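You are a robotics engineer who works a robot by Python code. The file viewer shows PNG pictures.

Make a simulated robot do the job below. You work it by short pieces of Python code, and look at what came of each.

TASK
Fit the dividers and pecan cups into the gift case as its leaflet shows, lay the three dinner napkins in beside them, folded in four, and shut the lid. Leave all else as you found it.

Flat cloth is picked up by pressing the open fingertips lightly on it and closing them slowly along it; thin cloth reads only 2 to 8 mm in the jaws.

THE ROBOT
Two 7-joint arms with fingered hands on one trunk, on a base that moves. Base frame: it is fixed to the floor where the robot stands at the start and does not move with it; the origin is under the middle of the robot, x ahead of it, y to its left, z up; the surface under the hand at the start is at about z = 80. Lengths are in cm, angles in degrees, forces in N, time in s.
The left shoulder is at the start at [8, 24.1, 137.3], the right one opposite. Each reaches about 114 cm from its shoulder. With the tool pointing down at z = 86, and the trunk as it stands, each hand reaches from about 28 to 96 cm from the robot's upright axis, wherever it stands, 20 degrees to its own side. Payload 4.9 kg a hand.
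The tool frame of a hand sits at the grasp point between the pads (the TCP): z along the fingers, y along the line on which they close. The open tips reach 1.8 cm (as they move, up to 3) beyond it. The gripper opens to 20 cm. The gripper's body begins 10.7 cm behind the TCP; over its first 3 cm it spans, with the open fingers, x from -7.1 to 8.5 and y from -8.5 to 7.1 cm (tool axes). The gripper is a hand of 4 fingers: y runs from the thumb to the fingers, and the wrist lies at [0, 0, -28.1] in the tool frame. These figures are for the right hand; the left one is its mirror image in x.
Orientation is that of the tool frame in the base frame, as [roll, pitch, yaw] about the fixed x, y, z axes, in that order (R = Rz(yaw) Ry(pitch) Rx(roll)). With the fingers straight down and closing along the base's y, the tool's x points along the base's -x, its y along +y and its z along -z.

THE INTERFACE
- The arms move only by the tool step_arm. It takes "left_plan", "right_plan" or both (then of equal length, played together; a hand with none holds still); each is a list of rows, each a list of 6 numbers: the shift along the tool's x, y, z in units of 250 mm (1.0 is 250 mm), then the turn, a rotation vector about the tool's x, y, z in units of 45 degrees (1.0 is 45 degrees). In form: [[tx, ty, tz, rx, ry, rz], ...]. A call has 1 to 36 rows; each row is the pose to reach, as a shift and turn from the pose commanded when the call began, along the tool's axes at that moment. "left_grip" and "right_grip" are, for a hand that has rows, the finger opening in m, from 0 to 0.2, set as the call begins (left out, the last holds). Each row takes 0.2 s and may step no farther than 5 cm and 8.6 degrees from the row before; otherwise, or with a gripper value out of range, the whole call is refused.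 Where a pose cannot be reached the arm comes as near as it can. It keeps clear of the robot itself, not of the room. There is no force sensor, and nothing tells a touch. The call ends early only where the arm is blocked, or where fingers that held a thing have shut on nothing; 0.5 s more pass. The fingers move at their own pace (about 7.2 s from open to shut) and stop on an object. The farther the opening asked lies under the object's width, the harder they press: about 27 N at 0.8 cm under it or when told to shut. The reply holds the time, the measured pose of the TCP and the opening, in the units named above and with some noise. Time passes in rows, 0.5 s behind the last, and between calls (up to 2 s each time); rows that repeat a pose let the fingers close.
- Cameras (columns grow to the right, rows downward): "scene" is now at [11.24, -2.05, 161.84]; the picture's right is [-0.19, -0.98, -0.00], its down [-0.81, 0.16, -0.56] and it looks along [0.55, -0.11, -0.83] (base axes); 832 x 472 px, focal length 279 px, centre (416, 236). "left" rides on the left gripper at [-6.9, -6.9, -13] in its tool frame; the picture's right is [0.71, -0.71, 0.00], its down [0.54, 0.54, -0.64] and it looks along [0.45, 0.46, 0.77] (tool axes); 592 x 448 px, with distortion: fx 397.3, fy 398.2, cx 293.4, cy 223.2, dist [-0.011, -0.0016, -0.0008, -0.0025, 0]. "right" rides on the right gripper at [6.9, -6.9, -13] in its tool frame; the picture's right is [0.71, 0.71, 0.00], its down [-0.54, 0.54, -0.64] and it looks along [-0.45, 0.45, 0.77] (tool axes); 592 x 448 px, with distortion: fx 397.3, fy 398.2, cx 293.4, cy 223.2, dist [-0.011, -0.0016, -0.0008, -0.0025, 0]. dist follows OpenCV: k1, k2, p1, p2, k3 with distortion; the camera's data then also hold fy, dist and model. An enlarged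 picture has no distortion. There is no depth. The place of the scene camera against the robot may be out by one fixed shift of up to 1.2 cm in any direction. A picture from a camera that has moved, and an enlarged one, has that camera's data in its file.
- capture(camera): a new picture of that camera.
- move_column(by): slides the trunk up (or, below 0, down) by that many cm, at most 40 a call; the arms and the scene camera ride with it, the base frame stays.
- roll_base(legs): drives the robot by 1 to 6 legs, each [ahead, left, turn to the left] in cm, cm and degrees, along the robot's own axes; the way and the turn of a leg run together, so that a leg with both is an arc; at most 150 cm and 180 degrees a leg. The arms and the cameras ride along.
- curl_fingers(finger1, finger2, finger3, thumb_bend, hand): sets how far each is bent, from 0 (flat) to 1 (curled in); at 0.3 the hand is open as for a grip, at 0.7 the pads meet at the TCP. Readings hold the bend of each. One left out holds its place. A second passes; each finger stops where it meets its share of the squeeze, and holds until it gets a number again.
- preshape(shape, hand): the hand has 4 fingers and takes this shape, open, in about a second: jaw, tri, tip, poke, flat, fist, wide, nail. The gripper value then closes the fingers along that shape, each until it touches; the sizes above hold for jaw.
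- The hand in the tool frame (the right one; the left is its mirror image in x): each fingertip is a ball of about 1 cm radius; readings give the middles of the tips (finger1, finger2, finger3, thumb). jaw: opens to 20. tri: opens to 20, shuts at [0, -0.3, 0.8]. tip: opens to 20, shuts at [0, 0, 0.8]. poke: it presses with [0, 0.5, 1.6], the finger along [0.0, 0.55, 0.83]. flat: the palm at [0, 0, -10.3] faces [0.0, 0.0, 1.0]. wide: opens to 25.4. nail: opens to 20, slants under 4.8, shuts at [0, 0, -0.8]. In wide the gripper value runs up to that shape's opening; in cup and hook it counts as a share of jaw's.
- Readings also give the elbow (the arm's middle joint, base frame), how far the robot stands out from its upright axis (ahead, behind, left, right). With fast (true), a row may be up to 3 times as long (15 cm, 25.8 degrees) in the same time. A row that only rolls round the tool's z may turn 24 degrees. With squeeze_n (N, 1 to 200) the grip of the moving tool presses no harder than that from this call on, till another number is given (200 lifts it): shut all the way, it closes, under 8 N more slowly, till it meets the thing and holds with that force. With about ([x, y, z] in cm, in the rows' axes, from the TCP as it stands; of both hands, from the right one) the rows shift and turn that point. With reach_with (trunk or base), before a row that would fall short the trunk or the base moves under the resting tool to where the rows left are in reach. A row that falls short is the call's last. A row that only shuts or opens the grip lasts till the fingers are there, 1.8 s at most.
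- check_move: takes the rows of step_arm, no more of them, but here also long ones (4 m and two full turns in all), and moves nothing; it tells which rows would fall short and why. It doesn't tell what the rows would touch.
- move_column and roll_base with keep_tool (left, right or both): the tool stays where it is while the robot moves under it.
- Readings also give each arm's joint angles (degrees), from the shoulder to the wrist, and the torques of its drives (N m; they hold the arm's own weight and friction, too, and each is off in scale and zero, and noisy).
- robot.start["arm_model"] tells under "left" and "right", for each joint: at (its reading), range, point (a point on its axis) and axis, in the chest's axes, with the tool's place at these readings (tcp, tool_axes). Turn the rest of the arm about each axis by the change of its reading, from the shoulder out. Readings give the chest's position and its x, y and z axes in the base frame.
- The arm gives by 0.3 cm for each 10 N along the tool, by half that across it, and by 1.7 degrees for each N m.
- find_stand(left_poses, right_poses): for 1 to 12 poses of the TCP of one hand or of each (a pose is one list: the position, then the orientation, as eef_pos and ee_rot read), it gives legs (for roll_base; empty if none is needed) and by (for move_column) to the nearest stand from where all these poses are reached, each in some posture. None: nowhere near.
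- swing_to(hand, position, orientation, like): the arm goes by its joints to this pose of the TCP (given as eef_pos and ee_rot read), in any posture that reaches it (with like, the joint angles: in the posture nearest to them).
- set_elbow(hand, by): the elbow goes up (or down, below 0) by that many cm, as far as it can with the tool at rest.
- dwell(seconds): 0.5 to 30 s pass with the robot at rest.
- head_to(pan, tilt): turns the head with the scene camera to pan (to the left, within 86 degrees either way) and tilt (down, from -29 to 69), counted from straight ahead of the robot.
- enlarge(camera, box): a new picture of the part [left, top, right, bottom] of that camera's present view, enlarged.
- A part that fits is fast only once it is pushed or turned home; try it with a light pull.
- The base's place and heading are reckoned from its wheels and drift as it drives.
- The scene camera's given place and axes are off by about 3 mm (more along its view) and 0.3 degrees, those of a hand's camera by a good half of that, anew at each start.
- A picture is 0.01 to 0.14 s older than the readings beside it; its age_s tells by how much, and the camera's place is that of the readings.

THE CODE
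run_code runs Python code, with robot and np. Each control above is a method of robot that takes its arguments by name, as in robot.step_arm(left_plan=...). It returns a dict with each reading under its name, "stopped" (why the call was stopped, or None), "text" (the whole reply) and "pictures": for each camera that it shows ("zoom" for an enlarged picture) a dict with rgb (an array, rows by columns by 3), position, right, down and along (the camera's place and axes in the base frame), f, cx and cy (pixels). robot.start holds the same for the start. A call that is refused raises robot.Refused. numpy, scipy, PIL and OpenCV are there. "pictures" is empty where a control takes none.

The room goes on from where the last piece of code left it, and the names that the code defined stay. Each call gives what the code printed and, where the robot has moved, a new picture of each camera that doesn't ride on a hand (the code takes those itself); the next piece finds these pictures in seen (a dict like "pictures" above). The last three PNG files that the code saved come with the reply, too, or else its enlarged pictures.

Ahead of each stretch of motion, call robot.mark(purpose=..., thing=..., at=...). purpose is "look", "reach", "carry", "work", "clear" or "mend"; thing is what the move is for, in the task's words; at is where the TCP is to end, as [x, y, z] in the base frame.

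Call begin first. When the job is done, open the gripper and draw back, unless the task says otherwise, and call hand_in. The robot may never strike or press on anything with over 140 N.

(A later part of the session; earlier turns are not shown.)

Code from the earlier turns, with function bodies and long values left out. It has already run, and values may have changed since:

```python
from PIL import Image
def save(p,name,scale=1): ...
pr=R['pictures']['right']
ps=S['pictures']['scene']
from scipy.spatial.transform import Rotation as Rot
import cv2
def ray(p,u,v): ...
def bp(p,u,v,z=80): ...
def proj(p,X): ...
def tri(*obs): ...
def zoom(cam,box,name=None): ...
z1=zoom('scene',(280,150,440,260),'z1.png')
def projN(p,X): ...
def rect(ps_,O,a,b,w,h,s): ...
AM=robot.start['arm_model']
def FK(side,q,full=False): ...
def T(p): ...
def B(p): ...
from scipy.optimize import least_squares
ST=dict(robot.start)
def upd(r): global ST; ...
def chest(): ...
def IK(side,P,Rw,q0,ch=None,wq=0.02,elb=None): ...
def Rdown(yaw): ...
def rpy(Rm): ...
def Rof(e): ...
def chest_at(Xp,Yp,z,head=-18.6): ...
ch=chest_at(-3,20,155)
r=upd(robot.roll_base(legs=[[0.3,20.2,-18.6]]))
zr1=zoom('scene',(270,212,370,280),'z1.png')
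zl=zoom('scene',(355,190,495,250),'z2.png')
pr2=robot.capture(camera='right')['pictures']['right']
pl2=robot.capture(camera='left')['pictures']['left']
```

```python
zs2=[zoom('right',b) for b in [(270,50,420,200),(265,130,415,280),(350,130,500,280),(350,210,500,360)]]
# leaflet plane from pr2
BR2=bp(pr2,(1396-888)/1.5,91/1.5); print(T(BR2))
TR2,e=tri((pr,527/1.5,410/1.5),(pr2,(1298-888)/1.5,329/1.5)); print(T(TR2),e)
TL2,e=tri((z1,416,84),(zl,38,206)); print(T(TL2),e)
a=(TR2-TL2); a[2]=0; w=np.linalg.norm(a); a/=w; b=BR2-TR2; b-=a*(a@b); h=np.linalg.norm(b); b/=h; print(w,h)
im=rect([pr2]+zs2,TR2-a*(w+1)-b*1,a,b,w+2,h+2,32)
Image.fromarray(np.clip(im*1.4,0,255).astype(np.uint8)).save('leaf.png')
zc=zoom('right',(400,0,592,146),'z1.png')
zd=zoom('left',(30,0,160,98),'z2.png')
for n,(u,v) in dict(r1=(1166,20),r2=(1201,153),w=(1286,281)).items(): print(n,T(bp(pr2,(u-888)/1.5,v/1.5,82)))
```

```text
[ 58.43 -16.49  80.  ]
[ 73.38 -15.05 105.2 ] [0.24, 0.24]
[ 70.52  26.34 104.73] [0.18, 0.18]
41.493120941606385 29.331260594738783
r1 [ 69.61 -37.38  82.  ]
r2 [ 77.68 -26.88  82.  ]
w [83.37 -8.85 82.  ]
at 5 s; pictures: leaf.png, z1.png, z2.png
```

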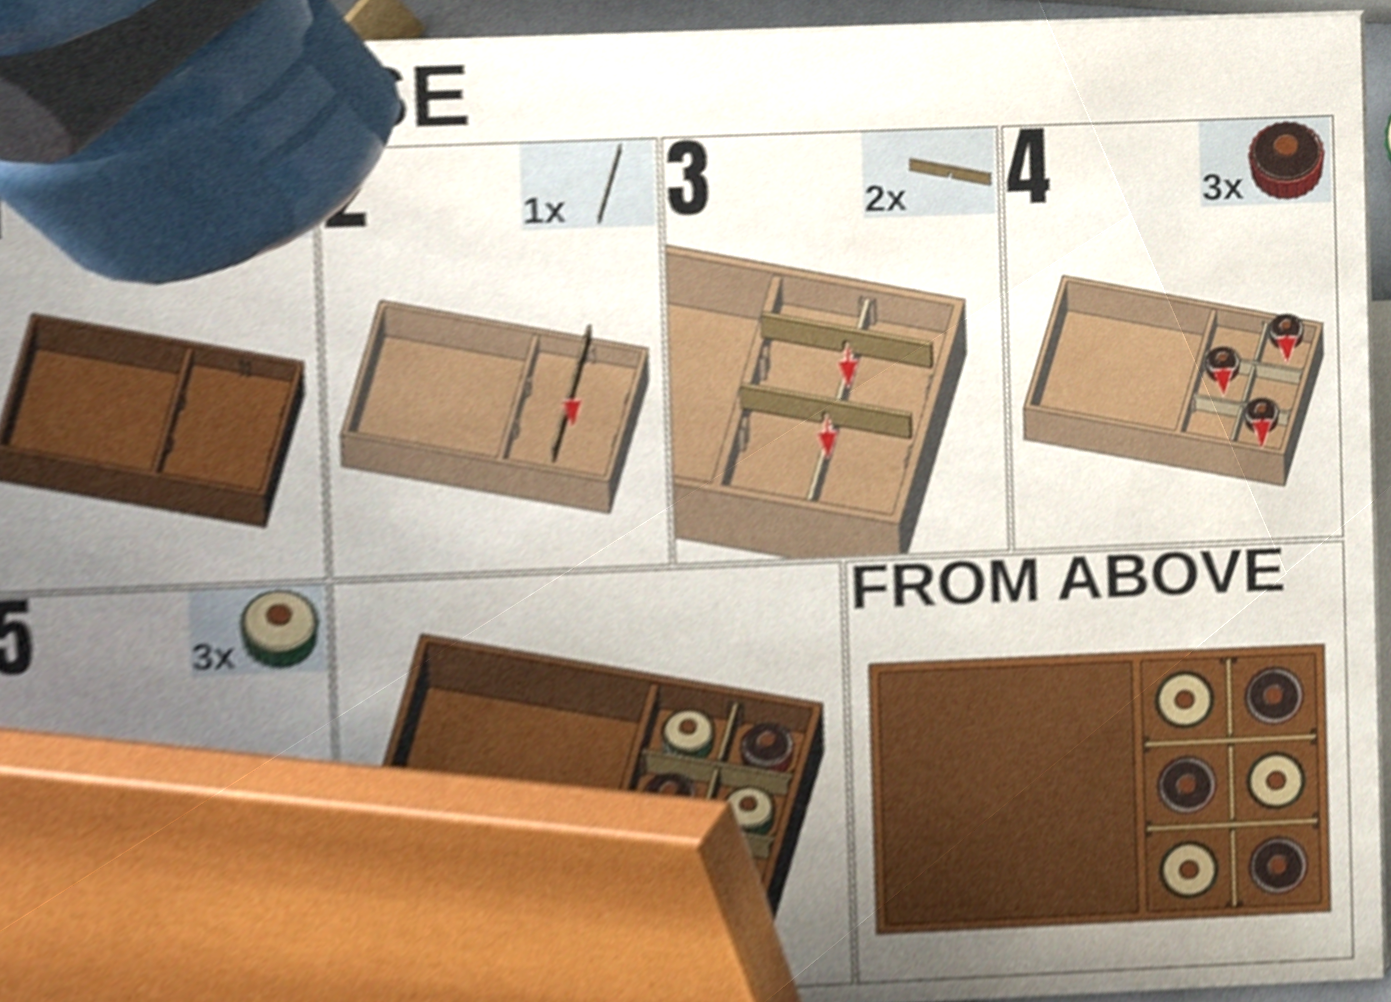

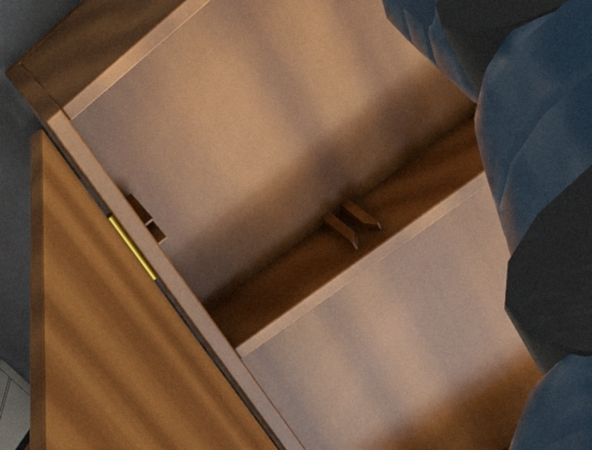

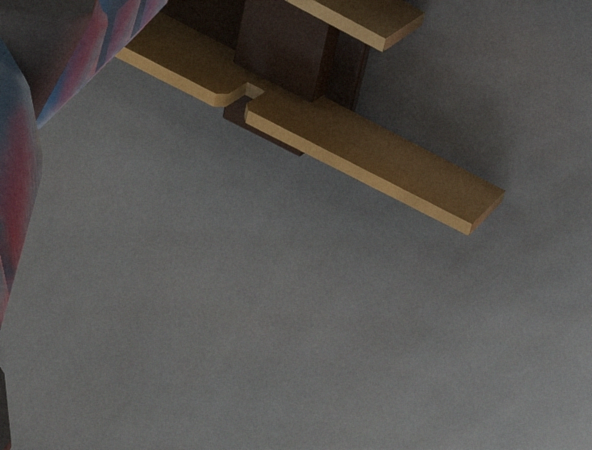

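```python
print('long near top',[ (T(X),e) for X,e in [tri((zr1,374,379),(zd,470,230))]])
print('long near bot',[ (T(X),e) for X,e in [tri((zr1,392,407),(zd,503,192))]])
print('short near top',[ (T(X),e) for X,e in [tri((zr1,428,304),(zd,384,46))]])
print('short near bot',[ (T(X),e) for X,e in [tri((zr1,442,331),(zd,421,16))]])
for zt in (83.5,84,84.5,85):
  print(zt,[T(bp(zr1,u,v,zt))[:2] for u,v in [(276,96),(308,187),(340,286),(374,379),(355,114),(428,304),(420,89),(496,279)]])
```

```text
long near top [(array([65.96, 48.99, 82.82]), [0.15, 0.15])]
long near bot [(array([66.07, 49.  , 79.07]), [0.06, 0.06])]
short near top [(array([70.67, 46.22, 82.41]), [0.23, 0.23])]
short near bot [(array([70.8 , 46.25, 78.9 ]), [0.11, 0.11])]
83.5 [array([86.59, 55.02]), array([79.35, 52.8 ]), array([71.99, 50.7 ]), array([65.48, 48.63]), array([84.32, 50.18]), array([69.86, 45.69]), array([85.54, 46.28]), array([70.84, 41.82])]
84 [array([86.19, 54.83]), array([78.98, 52.62]), array([71.66, 50.53]), array([65.18, 48.48]), array([83.93, 50.02]), array([69.54, 45.54]), array([85.14, 46.13]), array([70.52, 41.7 ])]
84.5 [array([85.78, 54.64]), array([78.61, 52.45]), array([71.33, 50.37]), array([64.89, 48.32]), array([83.53, 49.86]), array([69.22, 45.4 ]), array([84.74, 45.99]), array([70.2 , 41.58])]
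85 [array([85.38, 54.46]), array([78.24, 52.27]), array([71. , 50.2]), array([64.59, 48.16]), array([83.14, 49.69]), array([68.9 , 45.26]), array([84.34, 45.85]), array([69.87, 41.46])]
at 5 s; pictures: none, as the robot has not moved
```

```python
def pose(side): return np.array(ST[side+'_eef_pos'],float),Rof(ST[side+'_ee_rot'])
def tips(side):
    P,Rm=pose(side); return P+np.array(ST[side+'_fingertips'])@Rm.T
def draw(p,pts,name=None,rad=None,col=(255,255,0),im=None):
    im=p['rgb'].copy() if im is None else im
    for X in pts:
        u,v=proj(p,X); r_=3 if rad is None else rad*p['f']/((np.array(X)-p['position'])@p['along'])
        if abs(u)<5000 and abs(v)<5000: cv2.circle(im,(int(round(u*8)),int(round(v*8))),int(abs(r_)*8),col,1,cv2.LINE_AA,3)
    if name: Image.fromarray(im).save(name)
    return im
za=zoom('scene',(285,170,415,250)); zb=zoom('scene',(505,140,625,210))
Image.fromarray(np.vstack([draw(za,tips('left'),rad=1),draw(zb,tips('right'),rad=1)])).save('cal.png')
q0=np.array(ST['left_joint angles'])
Pt=B([58,48,124]); Rt=Rdown(-136.6)
q1,e,pts=IK('left',Pt,Rt,[35,65,-70,85,50,-95,-20]); print(q1,e,T(pts[3]))
c,Cx=chest()
for s in np.linspace(0,1,9):
    p,A,pts=FK('left',q0+(q1-q0)*s,True); print(round(s,2),T(c+Cx@p),T(c+Cx@pts[3]),T(Cx@A[:,2]))
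```

```text
[  54.17   62.65  -73.47  114.77   69.87 -115.     23.31] 0.00016914177535006796 [ 31.2   75.24 135.91]
0.0 [ 55.05  26.88 130.91] [ 21.54   2.95 154.15] [ 0. -0. -1.]
0.12 [ 69.18  37.43 147.01] [ 32.06   8.99 153.06] [ 0.5  -0.02 -0.87]
0.25 [ 74.58  46.06 165.75] [ 40.27  17.3  151.75] [ 0.83  0.07 -0.56]
0.38 [ 74.34  47.52 180.63] [ 45.83  27.15 150.09] [ 0.96  0.1  -0.25]
0.5 [ 73.89  42.55 185.85] [ 48.57  37.85 148.  ] [ 0.99  0.03 -0.12]
0.62 [ 75.55  36.92 179.05] [ 48.39  48.74 145.47] [ 0.97 -0.07 -0.24]
0.75 [ 76.39  36.18 162.44] [ 45.3   59.11 142.54] [ 0.84 -0.08 -0.54]
0.88 [ 71.32  41.2  141.82] [ 39.44  68.2  139.31] [ 0.51 -0.02 -0.86]
1.0 [ 58.  48. 124.] [ 31.2   75.24 135.91] [ 0.  0. -1.]
at 5 s; pictures: cal.png
```

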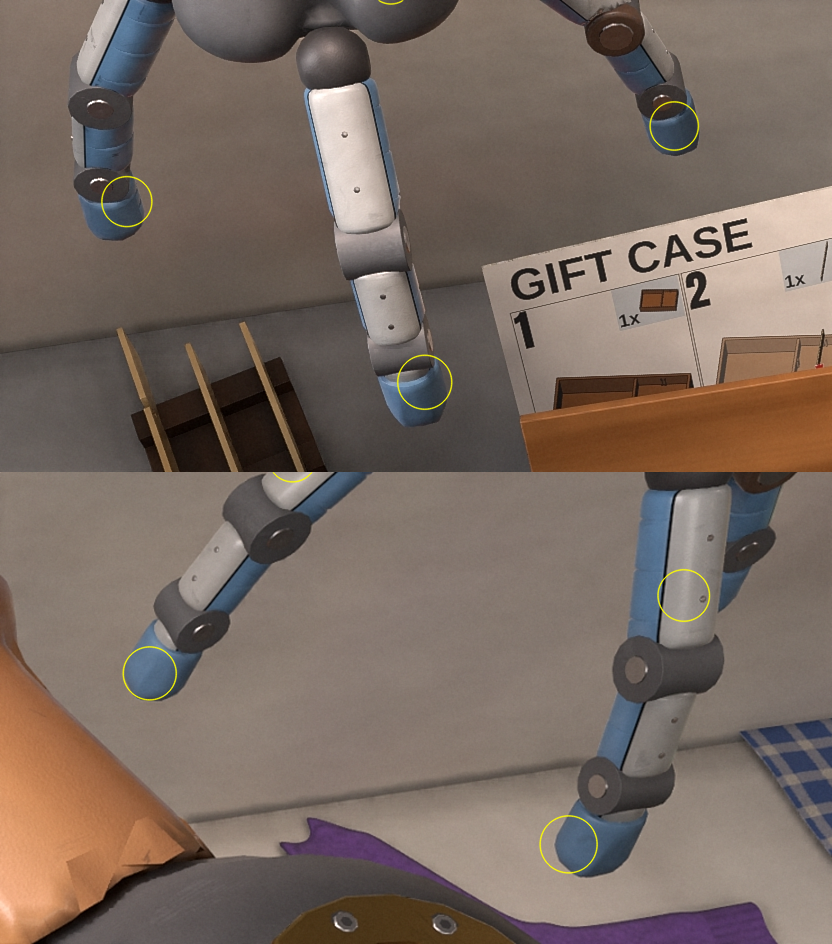

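```python
Pt=B([61,48,120]); Rt=Rdown(-136.6)
q1,e,pts=IK('left',Pt,Rt,[50,65,-78,100,65,-105,10]); print(q1,e,T(pts[3]))
robot.mark(purpose='reach',thing='long divider',at=list(Pt))
try:
    r=upd(robot.swing_to(hand='left',position=list(Pt),orientation=rpy(Rt),like=list(q1))); print(r['text'])
except robot.Refused as ex_: print('refused',ex_)
```

```text
[  53.26   62.93  -77.39  108.95   67.05 -109.41   19.95] 3.984761239496848e-05 [ 31.73  74.75 135.87]
time: 16.6
left_eef_pos: [73.13, 25.98, 119.97]
left_ee_rot: [179.9, 0.0, 43.5]
left_gripper_width: 19.98
left_shape: jaw
left_bend: [0.3, 0.3, 0.3, 0.3]
left_fingertips: [[-10.94, 0.03, 0.85], [-0.01, 11.0, 0.76], [11.0, -0.08, 0.8], [0.0, -11.0, 0.89]]
left_joint angles: [55.1, 69.2, -83.0, 109.9, 72.2, -102.9, 22.8]
left_joint torques: [-0.36, 27.38, 12.62, 1.57, 0.49, -0.18, 0.0]
left_elbow: [54.6, 62.8, 140.1]
right_eef_pos: [43.76, -45.68, 131.61]
right_ee_rot: [180.0, -0.2, 162.1]
right_gripper_width: 19.98
right_shape: jaw
right_bend: [0.3, 0.3, 0.3, 0.3]
right_fingertips: [[10.93, 0.13, 0.82], [-0.05, 10.92, 0.86], [-10.86, -0.01, 0.76], [0.0, -11.03, 0.76]]
right_joint angles: [79.3, 88.2, -82.8, 109.5, 90.7, -97.4, -59.7]
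right_joint torques: [0.26, 29.04, 15.98, -0.8, -0.05, -0.09, -0.07]
right_elbow: [2.4, -50.1, 154.6]
trunk travel left (down, up): [-57.3, 26.7]
robot x, y, heading: [3.77, 20.42, -18.0]
stands out: [75.0, 30.0, 65.0, 75.0]
chest position: [4.21, 19.85, 155.48]
chest axes: [[0.9517, -0.307, -0.0041], [0.307, 0.9517, 0.0009], [0.0036, -0.0021, 1.0]]
head pan, tilt: [-11.1, 55.8]
at 17 s; pictures: scene
```

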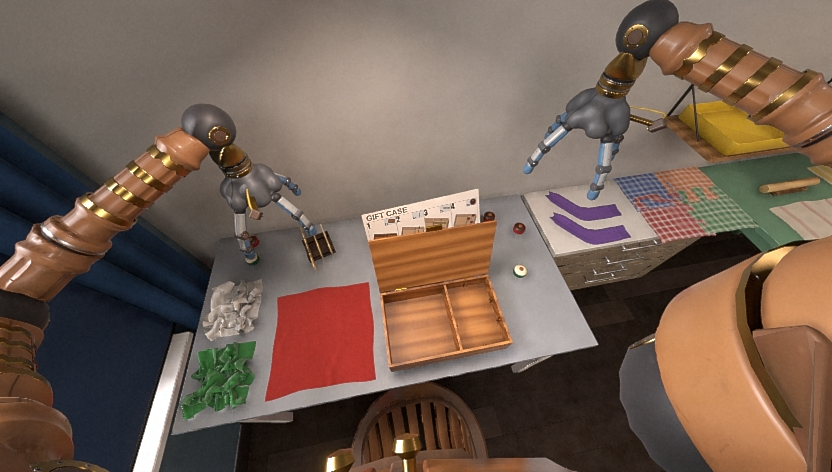

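```python
ps3=seen['scene']
zc3=zoom('scene',(410,270,540,360),'z1.png')
zcase=zoom('scene',(350,180,560,380),'z2.png')
pl3=robot.capture(camera='left')['pictures']['left']; save(pl3,'l.png',1.5)
print(zc3['position'],zc3['f'])
```

```text
[ 13.99  15.1  180.02] 1461.9
at 17 s; pictures: z1.png, z2.png, l.png
```

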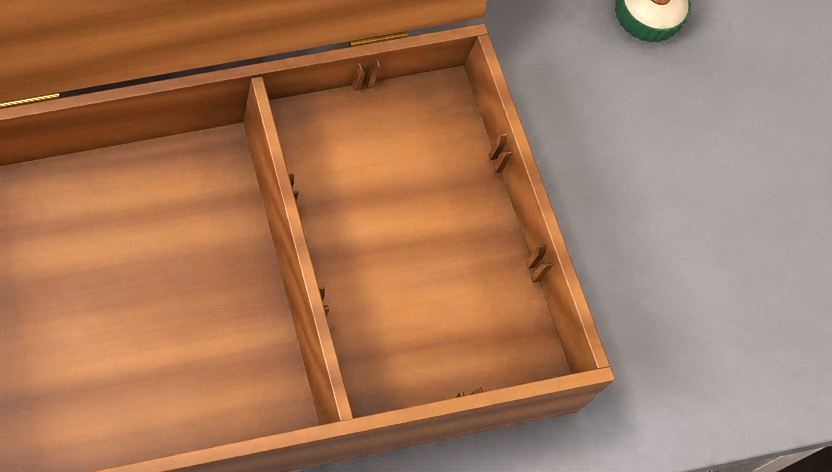

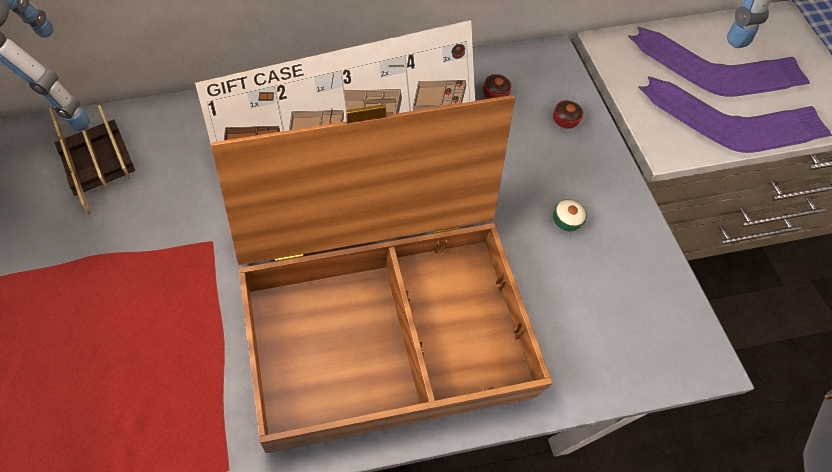

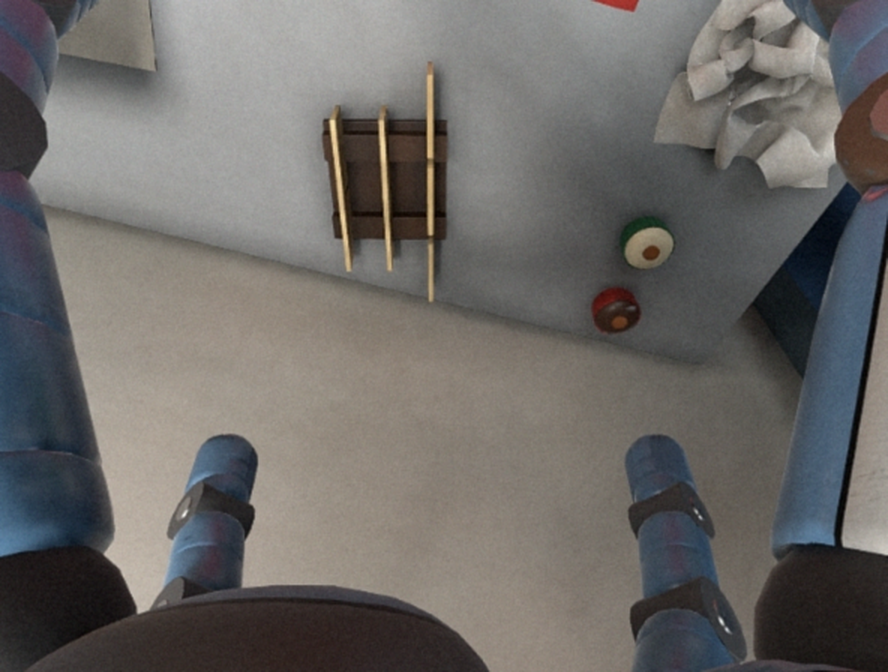

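```python
ze=zoom('left',(190,30,350,215)); save(ze,'z1.png',2)
zr3=zoom('scene',(270,212,370,280),'z2.png')
```

```text
at 17 s; pictures: z1.png, z2.png
```

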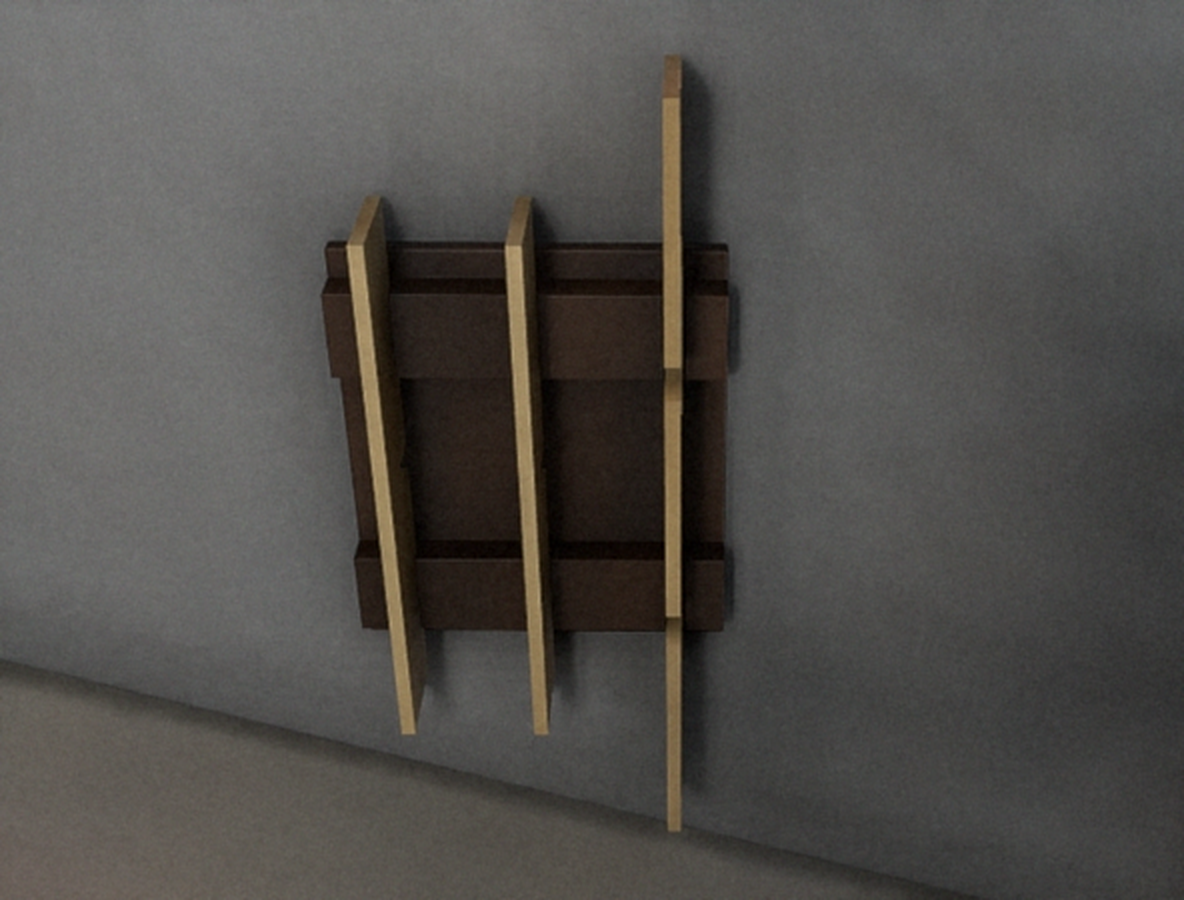

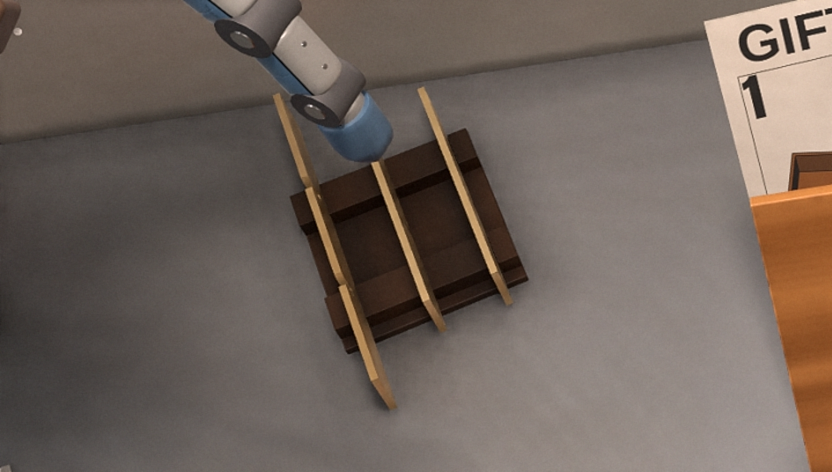

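```python
h=lambda u,v:(u/2-0.25,v/2-0.25)
A1,e=tri((ze,*h(672,97)),(zd,470,228.5)); print(T(A1),e)
A2,e=tri((ze,*h(665,55)),(zd,503,192)); print(T(A2),e)
A3,e=tri((ze,*h(514,246)),(zd,384.5,45)); print(T(A3),e)
A4,e=tri((ze,*h(517,196)),(zd,422,16)); print(T(A4),e)
for X,(u,v) in [(A1,(375,379)),(A2,(396,406)),(A3,(428,303.5)),(A4,(446,330))]:
    o,d=ray(zr3,u,v); w_=X-o; print('scene off',T(w_-d*(w_@d)))
for zt in (A1[2],):
    pts=[bp(ze,*h(u,v),zt) for u,v in [(672,97),(674,830),(514,246),(542,734),(356,246),(408,734)]]
    for i in range(3):
        a,b=pts[2*i],pts[2*i+1]; print(T(a),T(b),T((a+b)/2),np.linalg.norm(b-a),np.degrees(np.arctan2(*(b-a)[1::-1])))
print('thick',np.linalg.norm(bp(ze,*h(663,97),A1[2])-bp(ze,*h(680,97),A1[2])))
```

```text
[65.97 48.64 83.79] [0.0, 0.0]
[66.   48.42 80.5 ] [0.01, 0.01]
[70.58 45.81 83.89] [0.03, 0.03]
[70.58 45.64 80.57] [0.02, 0.02]
scene off [ 0.49 -0.01  0.29]
scene off [ 0.55 -0.03  0.3 ]
scene off [0.65 0.04 0.42]
scene off [0.59 0.01 0.37]
[65.97 48.64 83.79] [87.25 55.03 83.79] [76.61 51.84 83.79] 22.216222866216317 -1.888366931414082
[70.65 45.82 83.79] [84.95 50.14 83.79] [77.8  47.98 83.79] 14.933638038348834 -1.789656925228472
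[71.84 41.97 83.79] [86.16 46.24 83.79] [79.   44.11 83.79] 14.936086123398962 -1.9954408573987263
thick 0.41326471801944054
at 17 s; pictures: none, as the robot has not moved
```

```python
from scipy.spatial.transform import Slerp
from scipy.ndimage import gaussian_filter1d
CMD={}
def sync(*sides):
    for s in sides or ('left','right'): CMD[s]=pose(s)
def path(side,wps,v=4.0,w=7.0,n=None,rnd=0.0,ease=True):
    """wps: list of (P,R or None). returns dense-sampled path function and needed rows"""
    P0,R0=CMD[side]; Ps=[P0]; Rs=[R0]
    for P,Rm in wps: Ps.append(np.array(P,float)); Rs.append(Rs[-1] if Rm is None else Rm)
    rots=Rot.from_matrix(np.array(Rs))
    seg=[max(np.linalg.norm(Ps[i+1]-Ps[i])/v,np.degrees((rots[i].inv()*rots[i+1]).magnitude())/w,1e-3) for i in range(len(Ps)-1)]
    S=np.concatenate([[0],np.cumsum(seg)]); tot=S[-1]
    s=np.linspace(0,tot,400)
    Pd=np.array([np.interp(s,S,np.array(Ps)[:,k]) for k in range(3)]).T
    if rnd>0 and len(wps)>1:
        sg=min(rnd/v/(tot/399),60); m=int(4*sg)+1
        ext=np.vstack([2*Pd[0]-Pd[m:0:-1],Pd,2*Pd[-1]-Pd[-2:-m-2:-1]])
        Pd=gaussian_filter1d(ext,sg,axis=0)[m:m+400]
    sl=Slerp(S,rots)
    def f(u): 
        x=np.clip(u,0,1)*tot
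        return np.array([np.interp(x,s,Pd[:,k]) for k in range(3)]),sl(min(x,tot)).as_matrix()
    return f,tot
def profile(n,acc=3):
    i=np.arange(n)+0.5; a=min(acc,n/2)
    sp=np.minimum(1,np.minimum(i/a,(n-i)/a)); return np.cumsum(sp)/sp.sum()
def torows(side,poses):
    P0,R0=CMD[side]
    return [[float(x) for x in np.concatenate([R0.T@(P-P0)/25,Rot.from_matrix(R0.T@Rm).as_rotvec()/(np.pi/4)])] for P,Rm in poses]
def play(poses,grip={},sq=None,quiet=False,**kw):
    n=len(next(iter(poses.values()))); r=None
    for i0 in range(0,n,36):
        a=dict(kw)
        for s,pp in poses.items():
            a[s+'_plan']=torows(s,pp[i0:i0+36])
            if s in grip and grip[s] is not None and i0==0: a[s+'_grip']=grip[s]/100
        if sq is not None: a['squeeze_n']=sq
        r=upd(robot.step_arm(**a))
        for s,pp in poses.items(): CMD[s]=pp[i0:i0+36][-1]
        if r['stopped']:
            print('STOPPED',r['stopped']); sync(*poses.keys()); break
    if not quiet:
        for s in poses: rep(s)
    return r
def rep(s):
    P,Rm=pose(s); Pc,Rc=CMD[s]
    print(s,'T',T(P),'err',T(P-Pc),'rot',T(np.degrees(Rot.from_matrix(Rm@Rc.T).as_rotvec())),'w',ST[s+'_gripper_width'],'elb',T(ST[s+'_elbow']),'q',ST[s+'_joint angles'],'t',ST['time'])
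def plan(wps,v=4.0,w=7.0,n=0,rnd=3.0,hold=0,acc=3):
    fs={s:path(s,wp,v,w,rnd=rnd) for s,wp in wps.items()}
    tot=max(t for f,t in fs.values())
    N=max(n,int(np.ceil(tot+min(acc,max(tot,1)))),1)
    U=list(profile(N,acc))+[1.0]*hold
    return {s:[f(u) for u in U] for s,(f,t) in fs.items()}
def go(side,wps,grip=None,sq=None,v=4.0,w=7.0,n=0,rnd=3.0,hold=0,acc=3,**kw):
    return play(plan({side:wps},v,w,n,rnd,hold,acc),{side:grip},sq,**kw)
def chk(side,wps):
    pp=plan({side:wps})[side]
    if len(pp)>36: pp=[pp[int(i)] for i in np.linspace(0,len(pp)-1,36)]
    print(robot.check_move(**{side+'_plan':torows(side,pp)})['text'])
def cap(cam,name=None,s=1.5):
    p=robot.capture(camera=cam)['pictures'][cam]
    if name: save(p,name,s)
    return p
robot.mark(purpose='reach',thing='long divider',at=list(B([76.61,51.84,83.7])))
r=upd(robot.move_column(by=-10)); sync()
Rg=Rdown(-1.89+180+45)
go('left',[(B([74,51,101]),Rg),(B([76.61,51.84,90]),Rg)],grip=3.0,n=28)
print(ST['left_fingertips'],ST['left_bend'],ST['chest position'])
pl4=cap('left','l.png'); z=zoom('scene',(230,140,400,290),'z1.png')
```

```text
left T [76.64 51.78 89.84] err [ 0.03 -0.06 -0.16] rot [ 0.05  0.31 -0.11] w 2.85 elb [ 38.36  66.93 126.  ] q [38.9, 64.0, -87.4, 65.4, 65.1, -81.6, -1.3] t 24.2
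[[-2.42, -0.03, 0.8], [0.0, 2.48, 0.78], [2.4, -0.03, 0.79], [-0.01, -2.51, 0.92]] [0.64, 0.64, 0.64, 0.64] [4.23, 19.83, 145.42]
at 24 s; pictures: scene, l.png, z1.png
```

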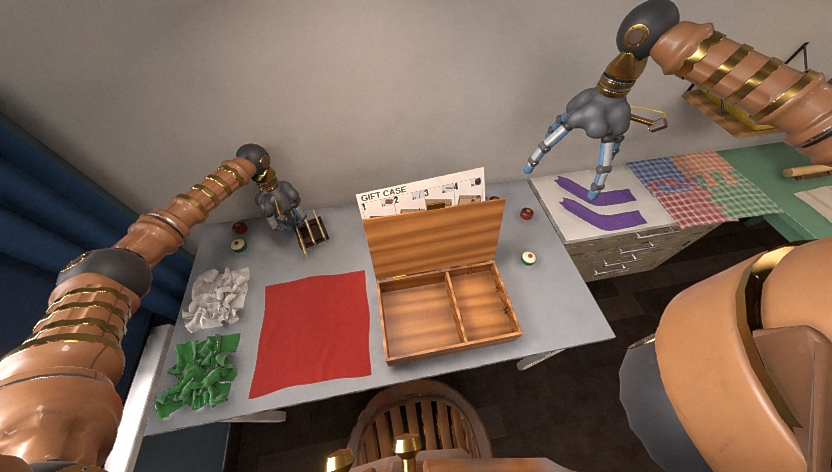

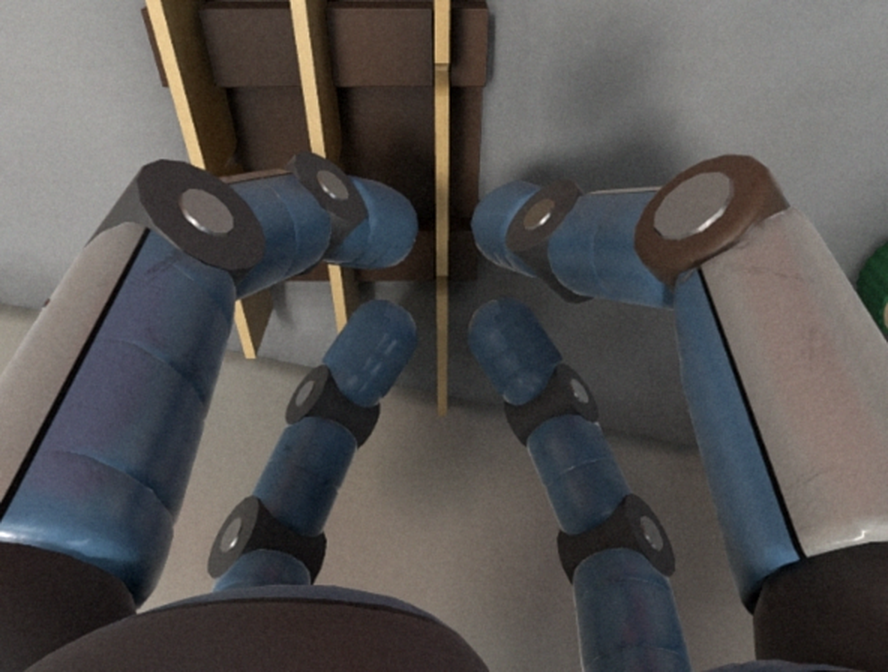

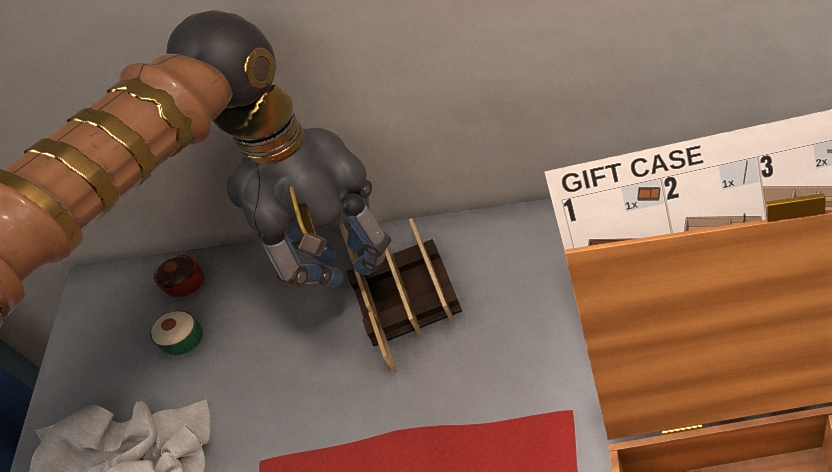

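```python
P,Rm=pose('left')
def toolplane(p,u,v,ax,val,side='left'):
    P,Rm=pose(side); o,d=ray(p,u,v); o=Rm.T@(o-P); d=Rm.T@d
    return o+d*(val-o[ax])/d[ax]
for nm,(u,v),ax,val in [('mid hub',(207,210),1,-1.3),('dist hub',(331,185),1,-1.2),('mid outer',(140,170),1,-1.2),('mid outer2',(88,243),1,1.2),('far mid hub',(232,535),0,-1.3),('far dist hub',(306,395),0,-1.2),('far tip',(385,340),0,0),('near tip',(375,222),1,0)]:
    print(nm,toolplane(pl4,u/1.5,v/1.5,ax,val))
X,e=tri((pl4,442/1.5,415/1.5),(ze,*h(674,830))); print(T(X),e)
print(T(bp(pl4,442/1.5,415/1.5,83.8)),T(bp(pl4,442/1.5,64/1.5,83.8)),T(bp(ze,*h(672,368),83.8)))
Image.fromarray(draw(pl4,tips('left'),rad=1)).resize((888,672)).save('l.png')
```

```text
mid hub [-6.19 -1.3  -4.91]
dist hub [-4.39 -1.2  -1.31]
mid outer [-7.21 -1.2  -4.93]
mid outer2 [-7.24  1.2  -4.18]
far mid hub [-1.3   5.54 -5.29]
far dist hub [-1.2   3.77 -1.85]
far tip [0.   2.16 0.07]
near tip [-2.39  0.    1.15]
[87.01 55.01 84.11] [0.04, 0.04]
[87.31 55.14 83.8 ] [72.44 50.66 83.8 ] [72.58 50.6  83.8 ]
at 24 s; pictures: l.png
```

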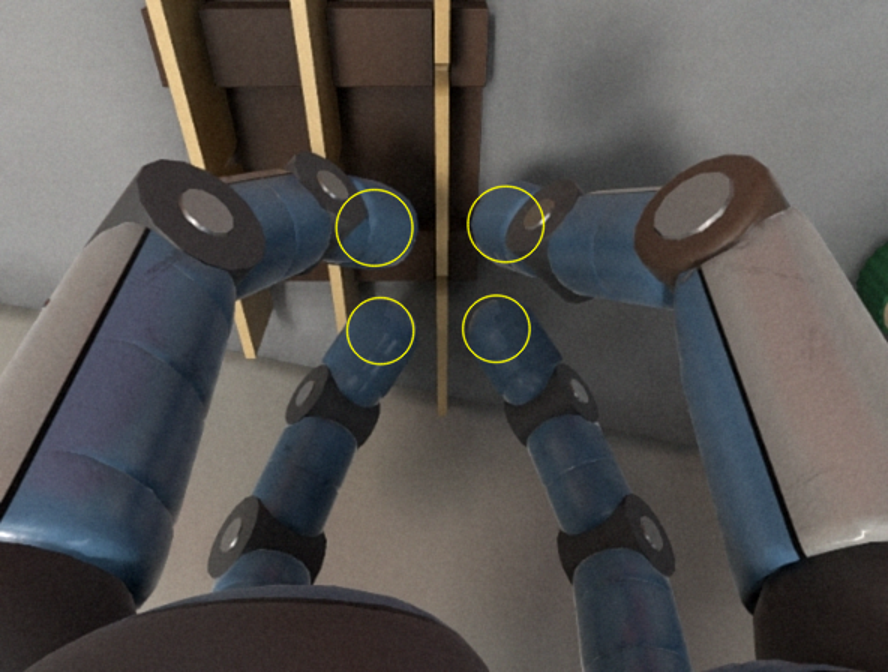

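```python
go('left',[(B([76.55,51.88,83.75]),Rg)],v=2.0)
go('left',[(CMD['left'][0],None)],grip=0,sq=20,n=4)
print(ST['left_fingertips'],ST['left_bend'])
pl5=cap('left','l.png')
```

```text
left T [76.55 51.82 83.6 ] err [-0.   -0.06 -0.15] rot [ 0.09  0.18 -0.11] w 2.85 elb [ 38.49  64.65 123.7 ] q [36.3, 60.8, -88.6, 58.2, 64.0, -76.1, -4.3] t 26.1
left T [76.55 51.83 83.61] err [-0.   -0.05 -0.14] rot [ 0.09  0.18 -0.11] w 0.72 elb [ 38.49  64.65 123.7 ] q [36.2, 60.8, -88.7, 58.2, 64.0, -76.1, -4.3] t 28.0
[[-1.1, 0.3, 0.82], [-0.07, 1.29, 0.67], [0.99, -0.09, 0.73], [0.06, -1.11, 0.72]] [0.7, 0.7, 0.7, 0.69]
at 28 s; pictures: scene, l.png
```

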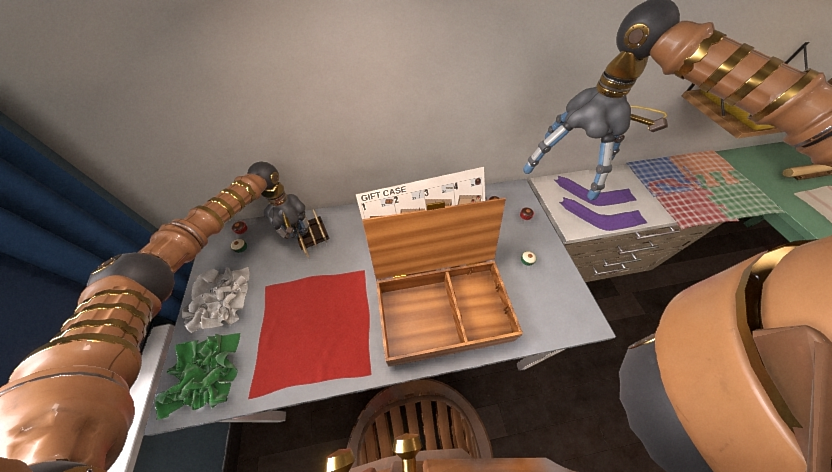

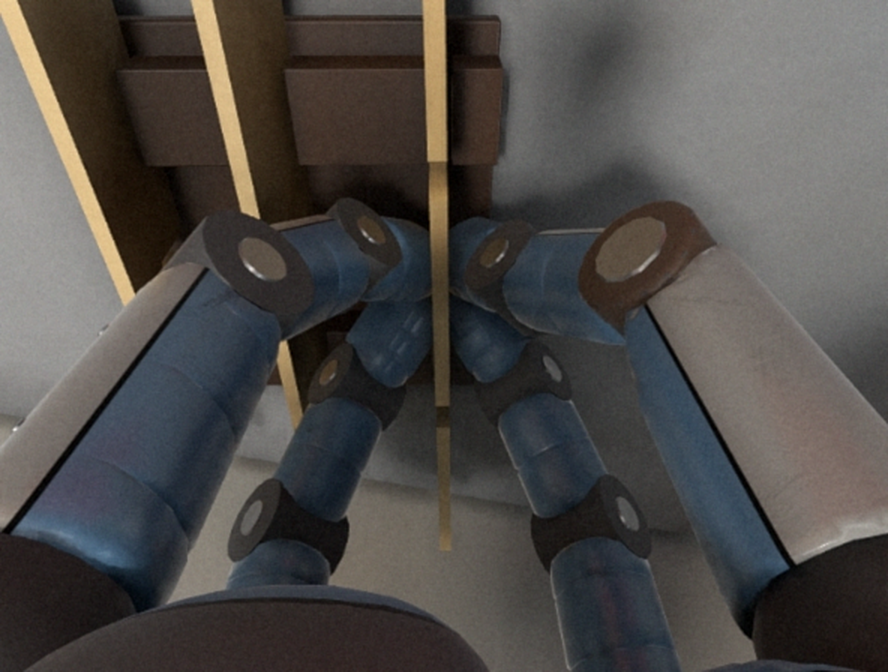

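```python
for nm,a,b in [('inner BR top',(477,37),(68,121)),('part back R',(261,77),(237,350)),('part back L',(251,78.5),(245,358))]:
    X,e=tri((zc3,*a),(zc,*b)); print(nm,T(X),e)
def shifted(p,off):
    q=dict(p); q['position']=p['position']+B(off); return q
SO=np.array([0.55,0,0.35])
zz=shifted(zc3,SO)
for nm,a,b in [('inner BR top',(477,37),(68,121)),('part back R',(261,77),(237,350)),('part back L',(251,78.5),(245,358))]:
    X,e=tri((zz,*a),(zc,*b)); print(nm,T(X),e)
for zt in (87,87.5,88):
    print(zt,[T(bp(zz,u,v,zt))[:2] for u,v in [(477,37),(261,77),(353,419),(599,369),(613,378)]])
print('floor',[T(bp(zz,u,v,80.7))[:2] for u,v in [(464,67),(365,89),(498,164),(537,274)]])
def sim(side,wps,step=3):
    pp=plan({side:wps})[side]; q=np.array(ST[side+'_joint angles'],float)
    for i,(P,Rm) in enumerate(pp):
        q,e,pts=IK(side,P,Rm,q)
        if i%step==0 or i==len(pp)-1: print(i,T(P),q.round(0),round(e,2),'elb',T(pts[3]))
Rc=Rdown(-18.6+180+45)
wp=[(B([76.55,51.88,93]),Rg),(B([55,48,99]),Rg),(B([35,36,99]),Rc),(B([35,-7,96]),Rc)]
sim('left',wp); chk('left',wp)
```

```text
inner BR top [ 47.12 -13.91  88.83] [0.23, 0.23]
part back R [46.97  1.25 88.57] [0.18, 0.18]
part back L [46.93  1.93 88.6 ] [0.13, 0.13]
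inner BR top [ 47.36 -13.97  89.35] [0.03, 0.03]
part back R [47.22  1.15 88.98] [0.1, 0.1]
part back L [47.18  1.83 89.01] [0.15, 0.15]
87 [array([ 48.38, -14.8 ]), array([48.15,  0.81]), array([25.47,  0.64]), array([ 25.56, -15.03]), array([ 24.9 , -15.68])]
87.5 [array([ 48.16, -14.62]), array([47.94,  0.91]), array([25.38,  0.74]), array([ 25.47, -14.85]), array([ 24.81, -15.5 ])]
88 [array([ 47.95, -14.44]), array([47.73,  1.  ]), array([25.29,  0.84]), array([ 25.38, -14.67]), array([ 24.73, -15.31])]
floor [array([ 48.88, -15.34]), array([48.5 , -7.67]), array([ 41.28, -15.37]), array([ 33.35, -15.44])]
0 [76.55 51.88 84.4 ] [ 36.  61. -88.  58.  64. -77.  -4.] 0.0 elb [ 38.83  64.88 123.83]
3 [75.11 51.62 92.47] [ 41.  65. -88.  71.  65. -84.   2.] 0.0 elb [ 37.83  68.82 126.49]
6 [64.79 49.76 96.28] [ 53.  64. -92.  96.  64. -91.  14.] 0.0 elb [ 31.7   74.77 125.34]
9 [53.77 47.03 98.84] [ 62.  62. -97. 117.  62. -97.  24.] 0.0 elb [ 26.33  78.   123.99]
12 [43.59 41.16 99.  ] [  64.   60. -104.  132.   59. -100.   30.] 0.0 elb [ 24.77  77.81 122.26]
15 [35.44 33.97 98.84] [  58.   57. -110.  140.   54. -104.   38.] 0.0 elb [ 27.21  73.94 119.45]
18 [35.   22.44 98.05] [  38.   50. -103.  133.   51. -108.   48.] 0.0 elb [ 33.58  62.56 115.69]
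21 [35.   10.67 97.23] [  17.   48.  -93.  121.   51. -108.   53.] 0.0 elb [ 37.49  50.77 115.01]
24 [35.   -1.11 96.41] [  -3.   50.  -85.  105.   52. -104.   56.] 0.0 elb [ 39.26  39.45 116.91]
27 [35. -7. 96.] [ -12.   52.  -81.   96.   53. -101.   55.] 0.0 elb [ 39.22  33.89 118.49]
every row is in reach
left fingertips at the last pose, as now bent (base frame): [[30.0, -18.4, 95.1], [31.3, -18.9, 95.2], [31.8, -17.2, 95.2], [30.4, -16.8, 95.2]]
at 28 s; pictures: scene
```

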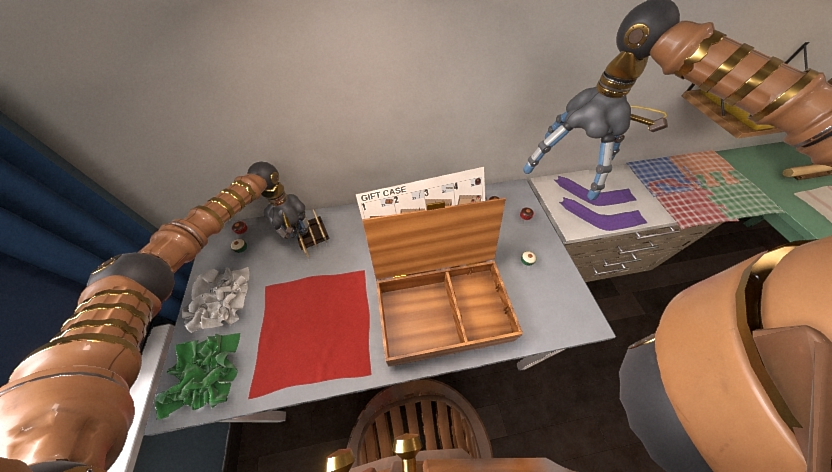

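```python
robot.mark(purpose='carry',thing='long divider',at=list(B([36.3,-7,83.8])))
wp=[(B([76.55,51.88,93]),Rg),(B([55,48,99]),Rg),(B([35.5,36,99]),Rc),(B([35.5,5,98]),Rc),(B([36,-7,95]),Rc)]
go('left',wp,v=3.6,rnd=2.0,acc=4)
pl6=cap('left','l.png'); zs6=zoom('scene',(400,230,560,370),'z1.png'); pr6=cap('right','r.png')
print(ST['left_fingertips'])
```

```text
left T [35.92 -6.99 94.84] err [-0.08  0.01 -0.16] rot [ 0.    0.14 -0.2 ] w 0.69 elb [ 41.48  34.43 121.9 ] q [-9.8, 57.9, -88.1, 96.1, 58.0, -94.7, 58.0] t 34.9
[[-1.09, 0.18, 0.71], [-0.09, 1.31, 0.78], [1.12, 0.04, 0.65], [0.06, -1.11, 0.72]]
at 35 s; pictures: scene, l.png, z1.png, r.png
```

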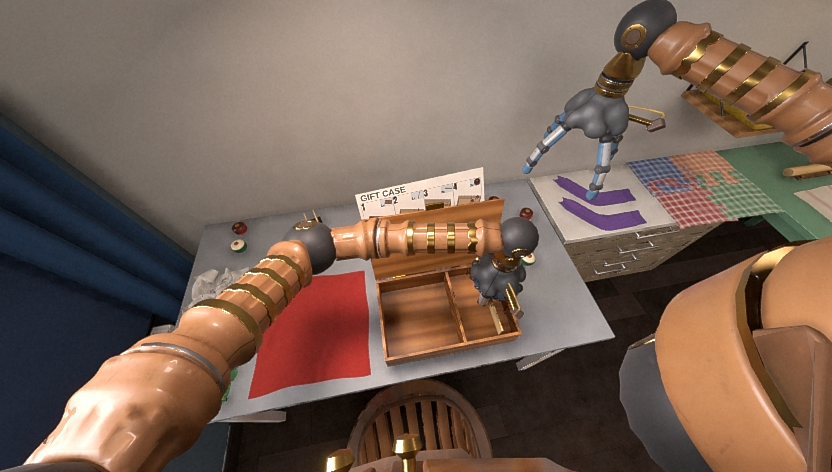

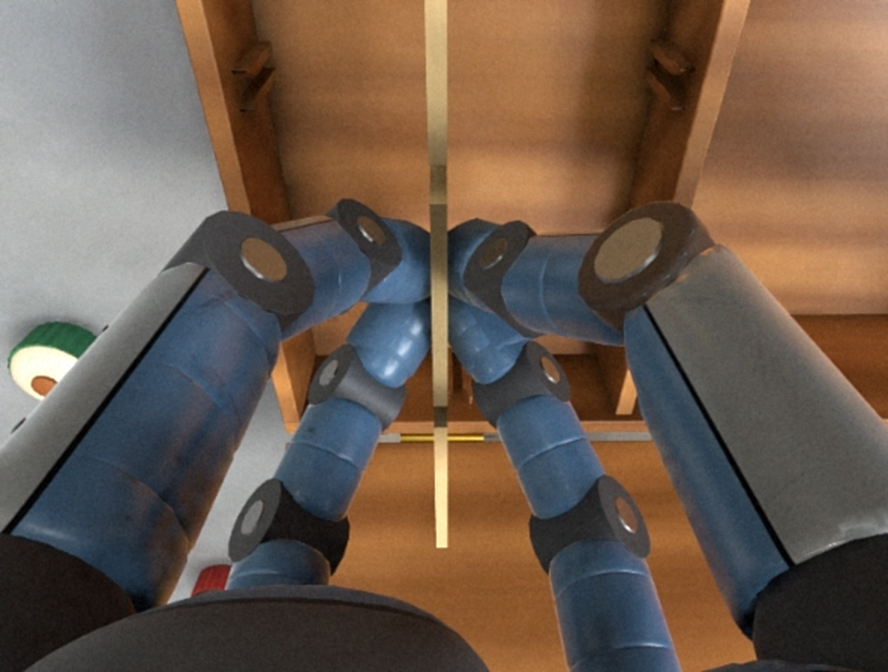

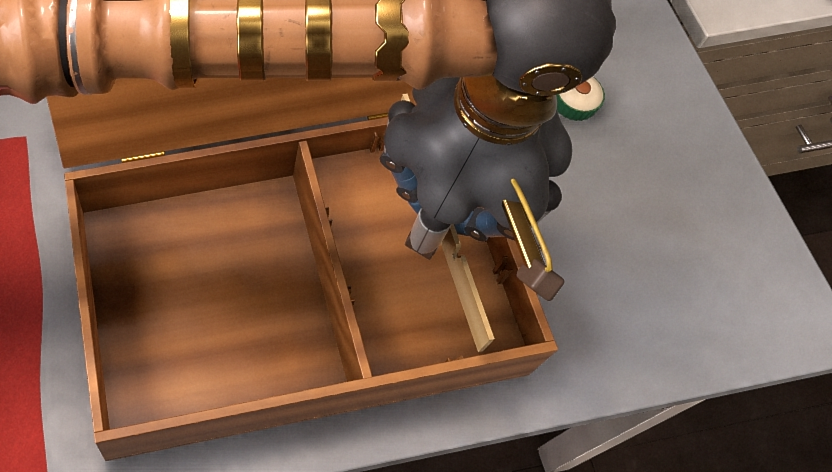

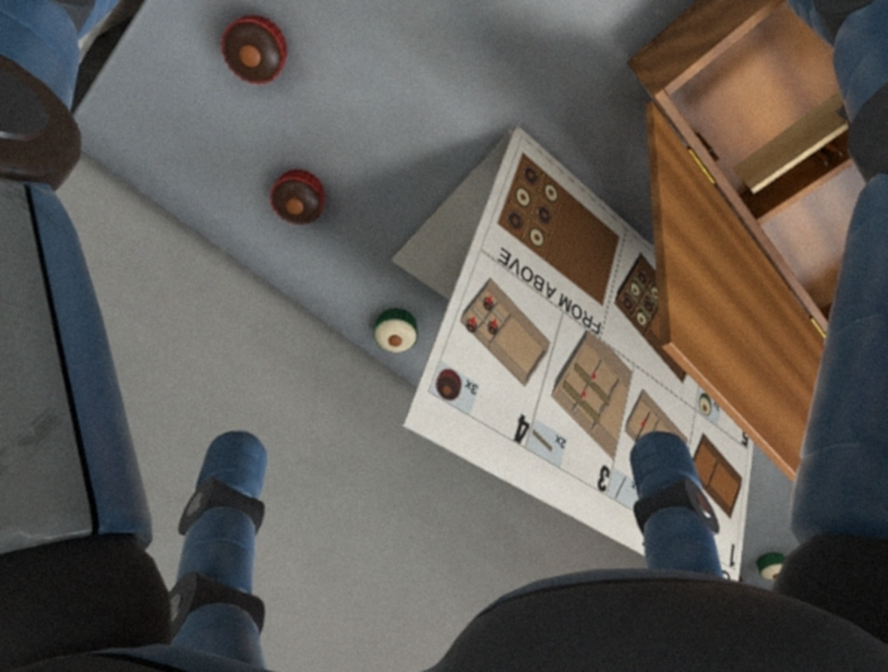

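```python
l6a=zoom('left',(170,210,450,380)); l6b=zoom('left',(100,0,510,200))
save(l6a,'z1.png',2)
r6a=zoom('right',(410,10,592,240)); save(r6a,'z2.png',2)
s6a=zoom('scene',(440,290,535,360)); save(s6a,'z3.png',1.5)
```

```text
at 35 s; pictures: z1.png, z2.png, z3.png
```

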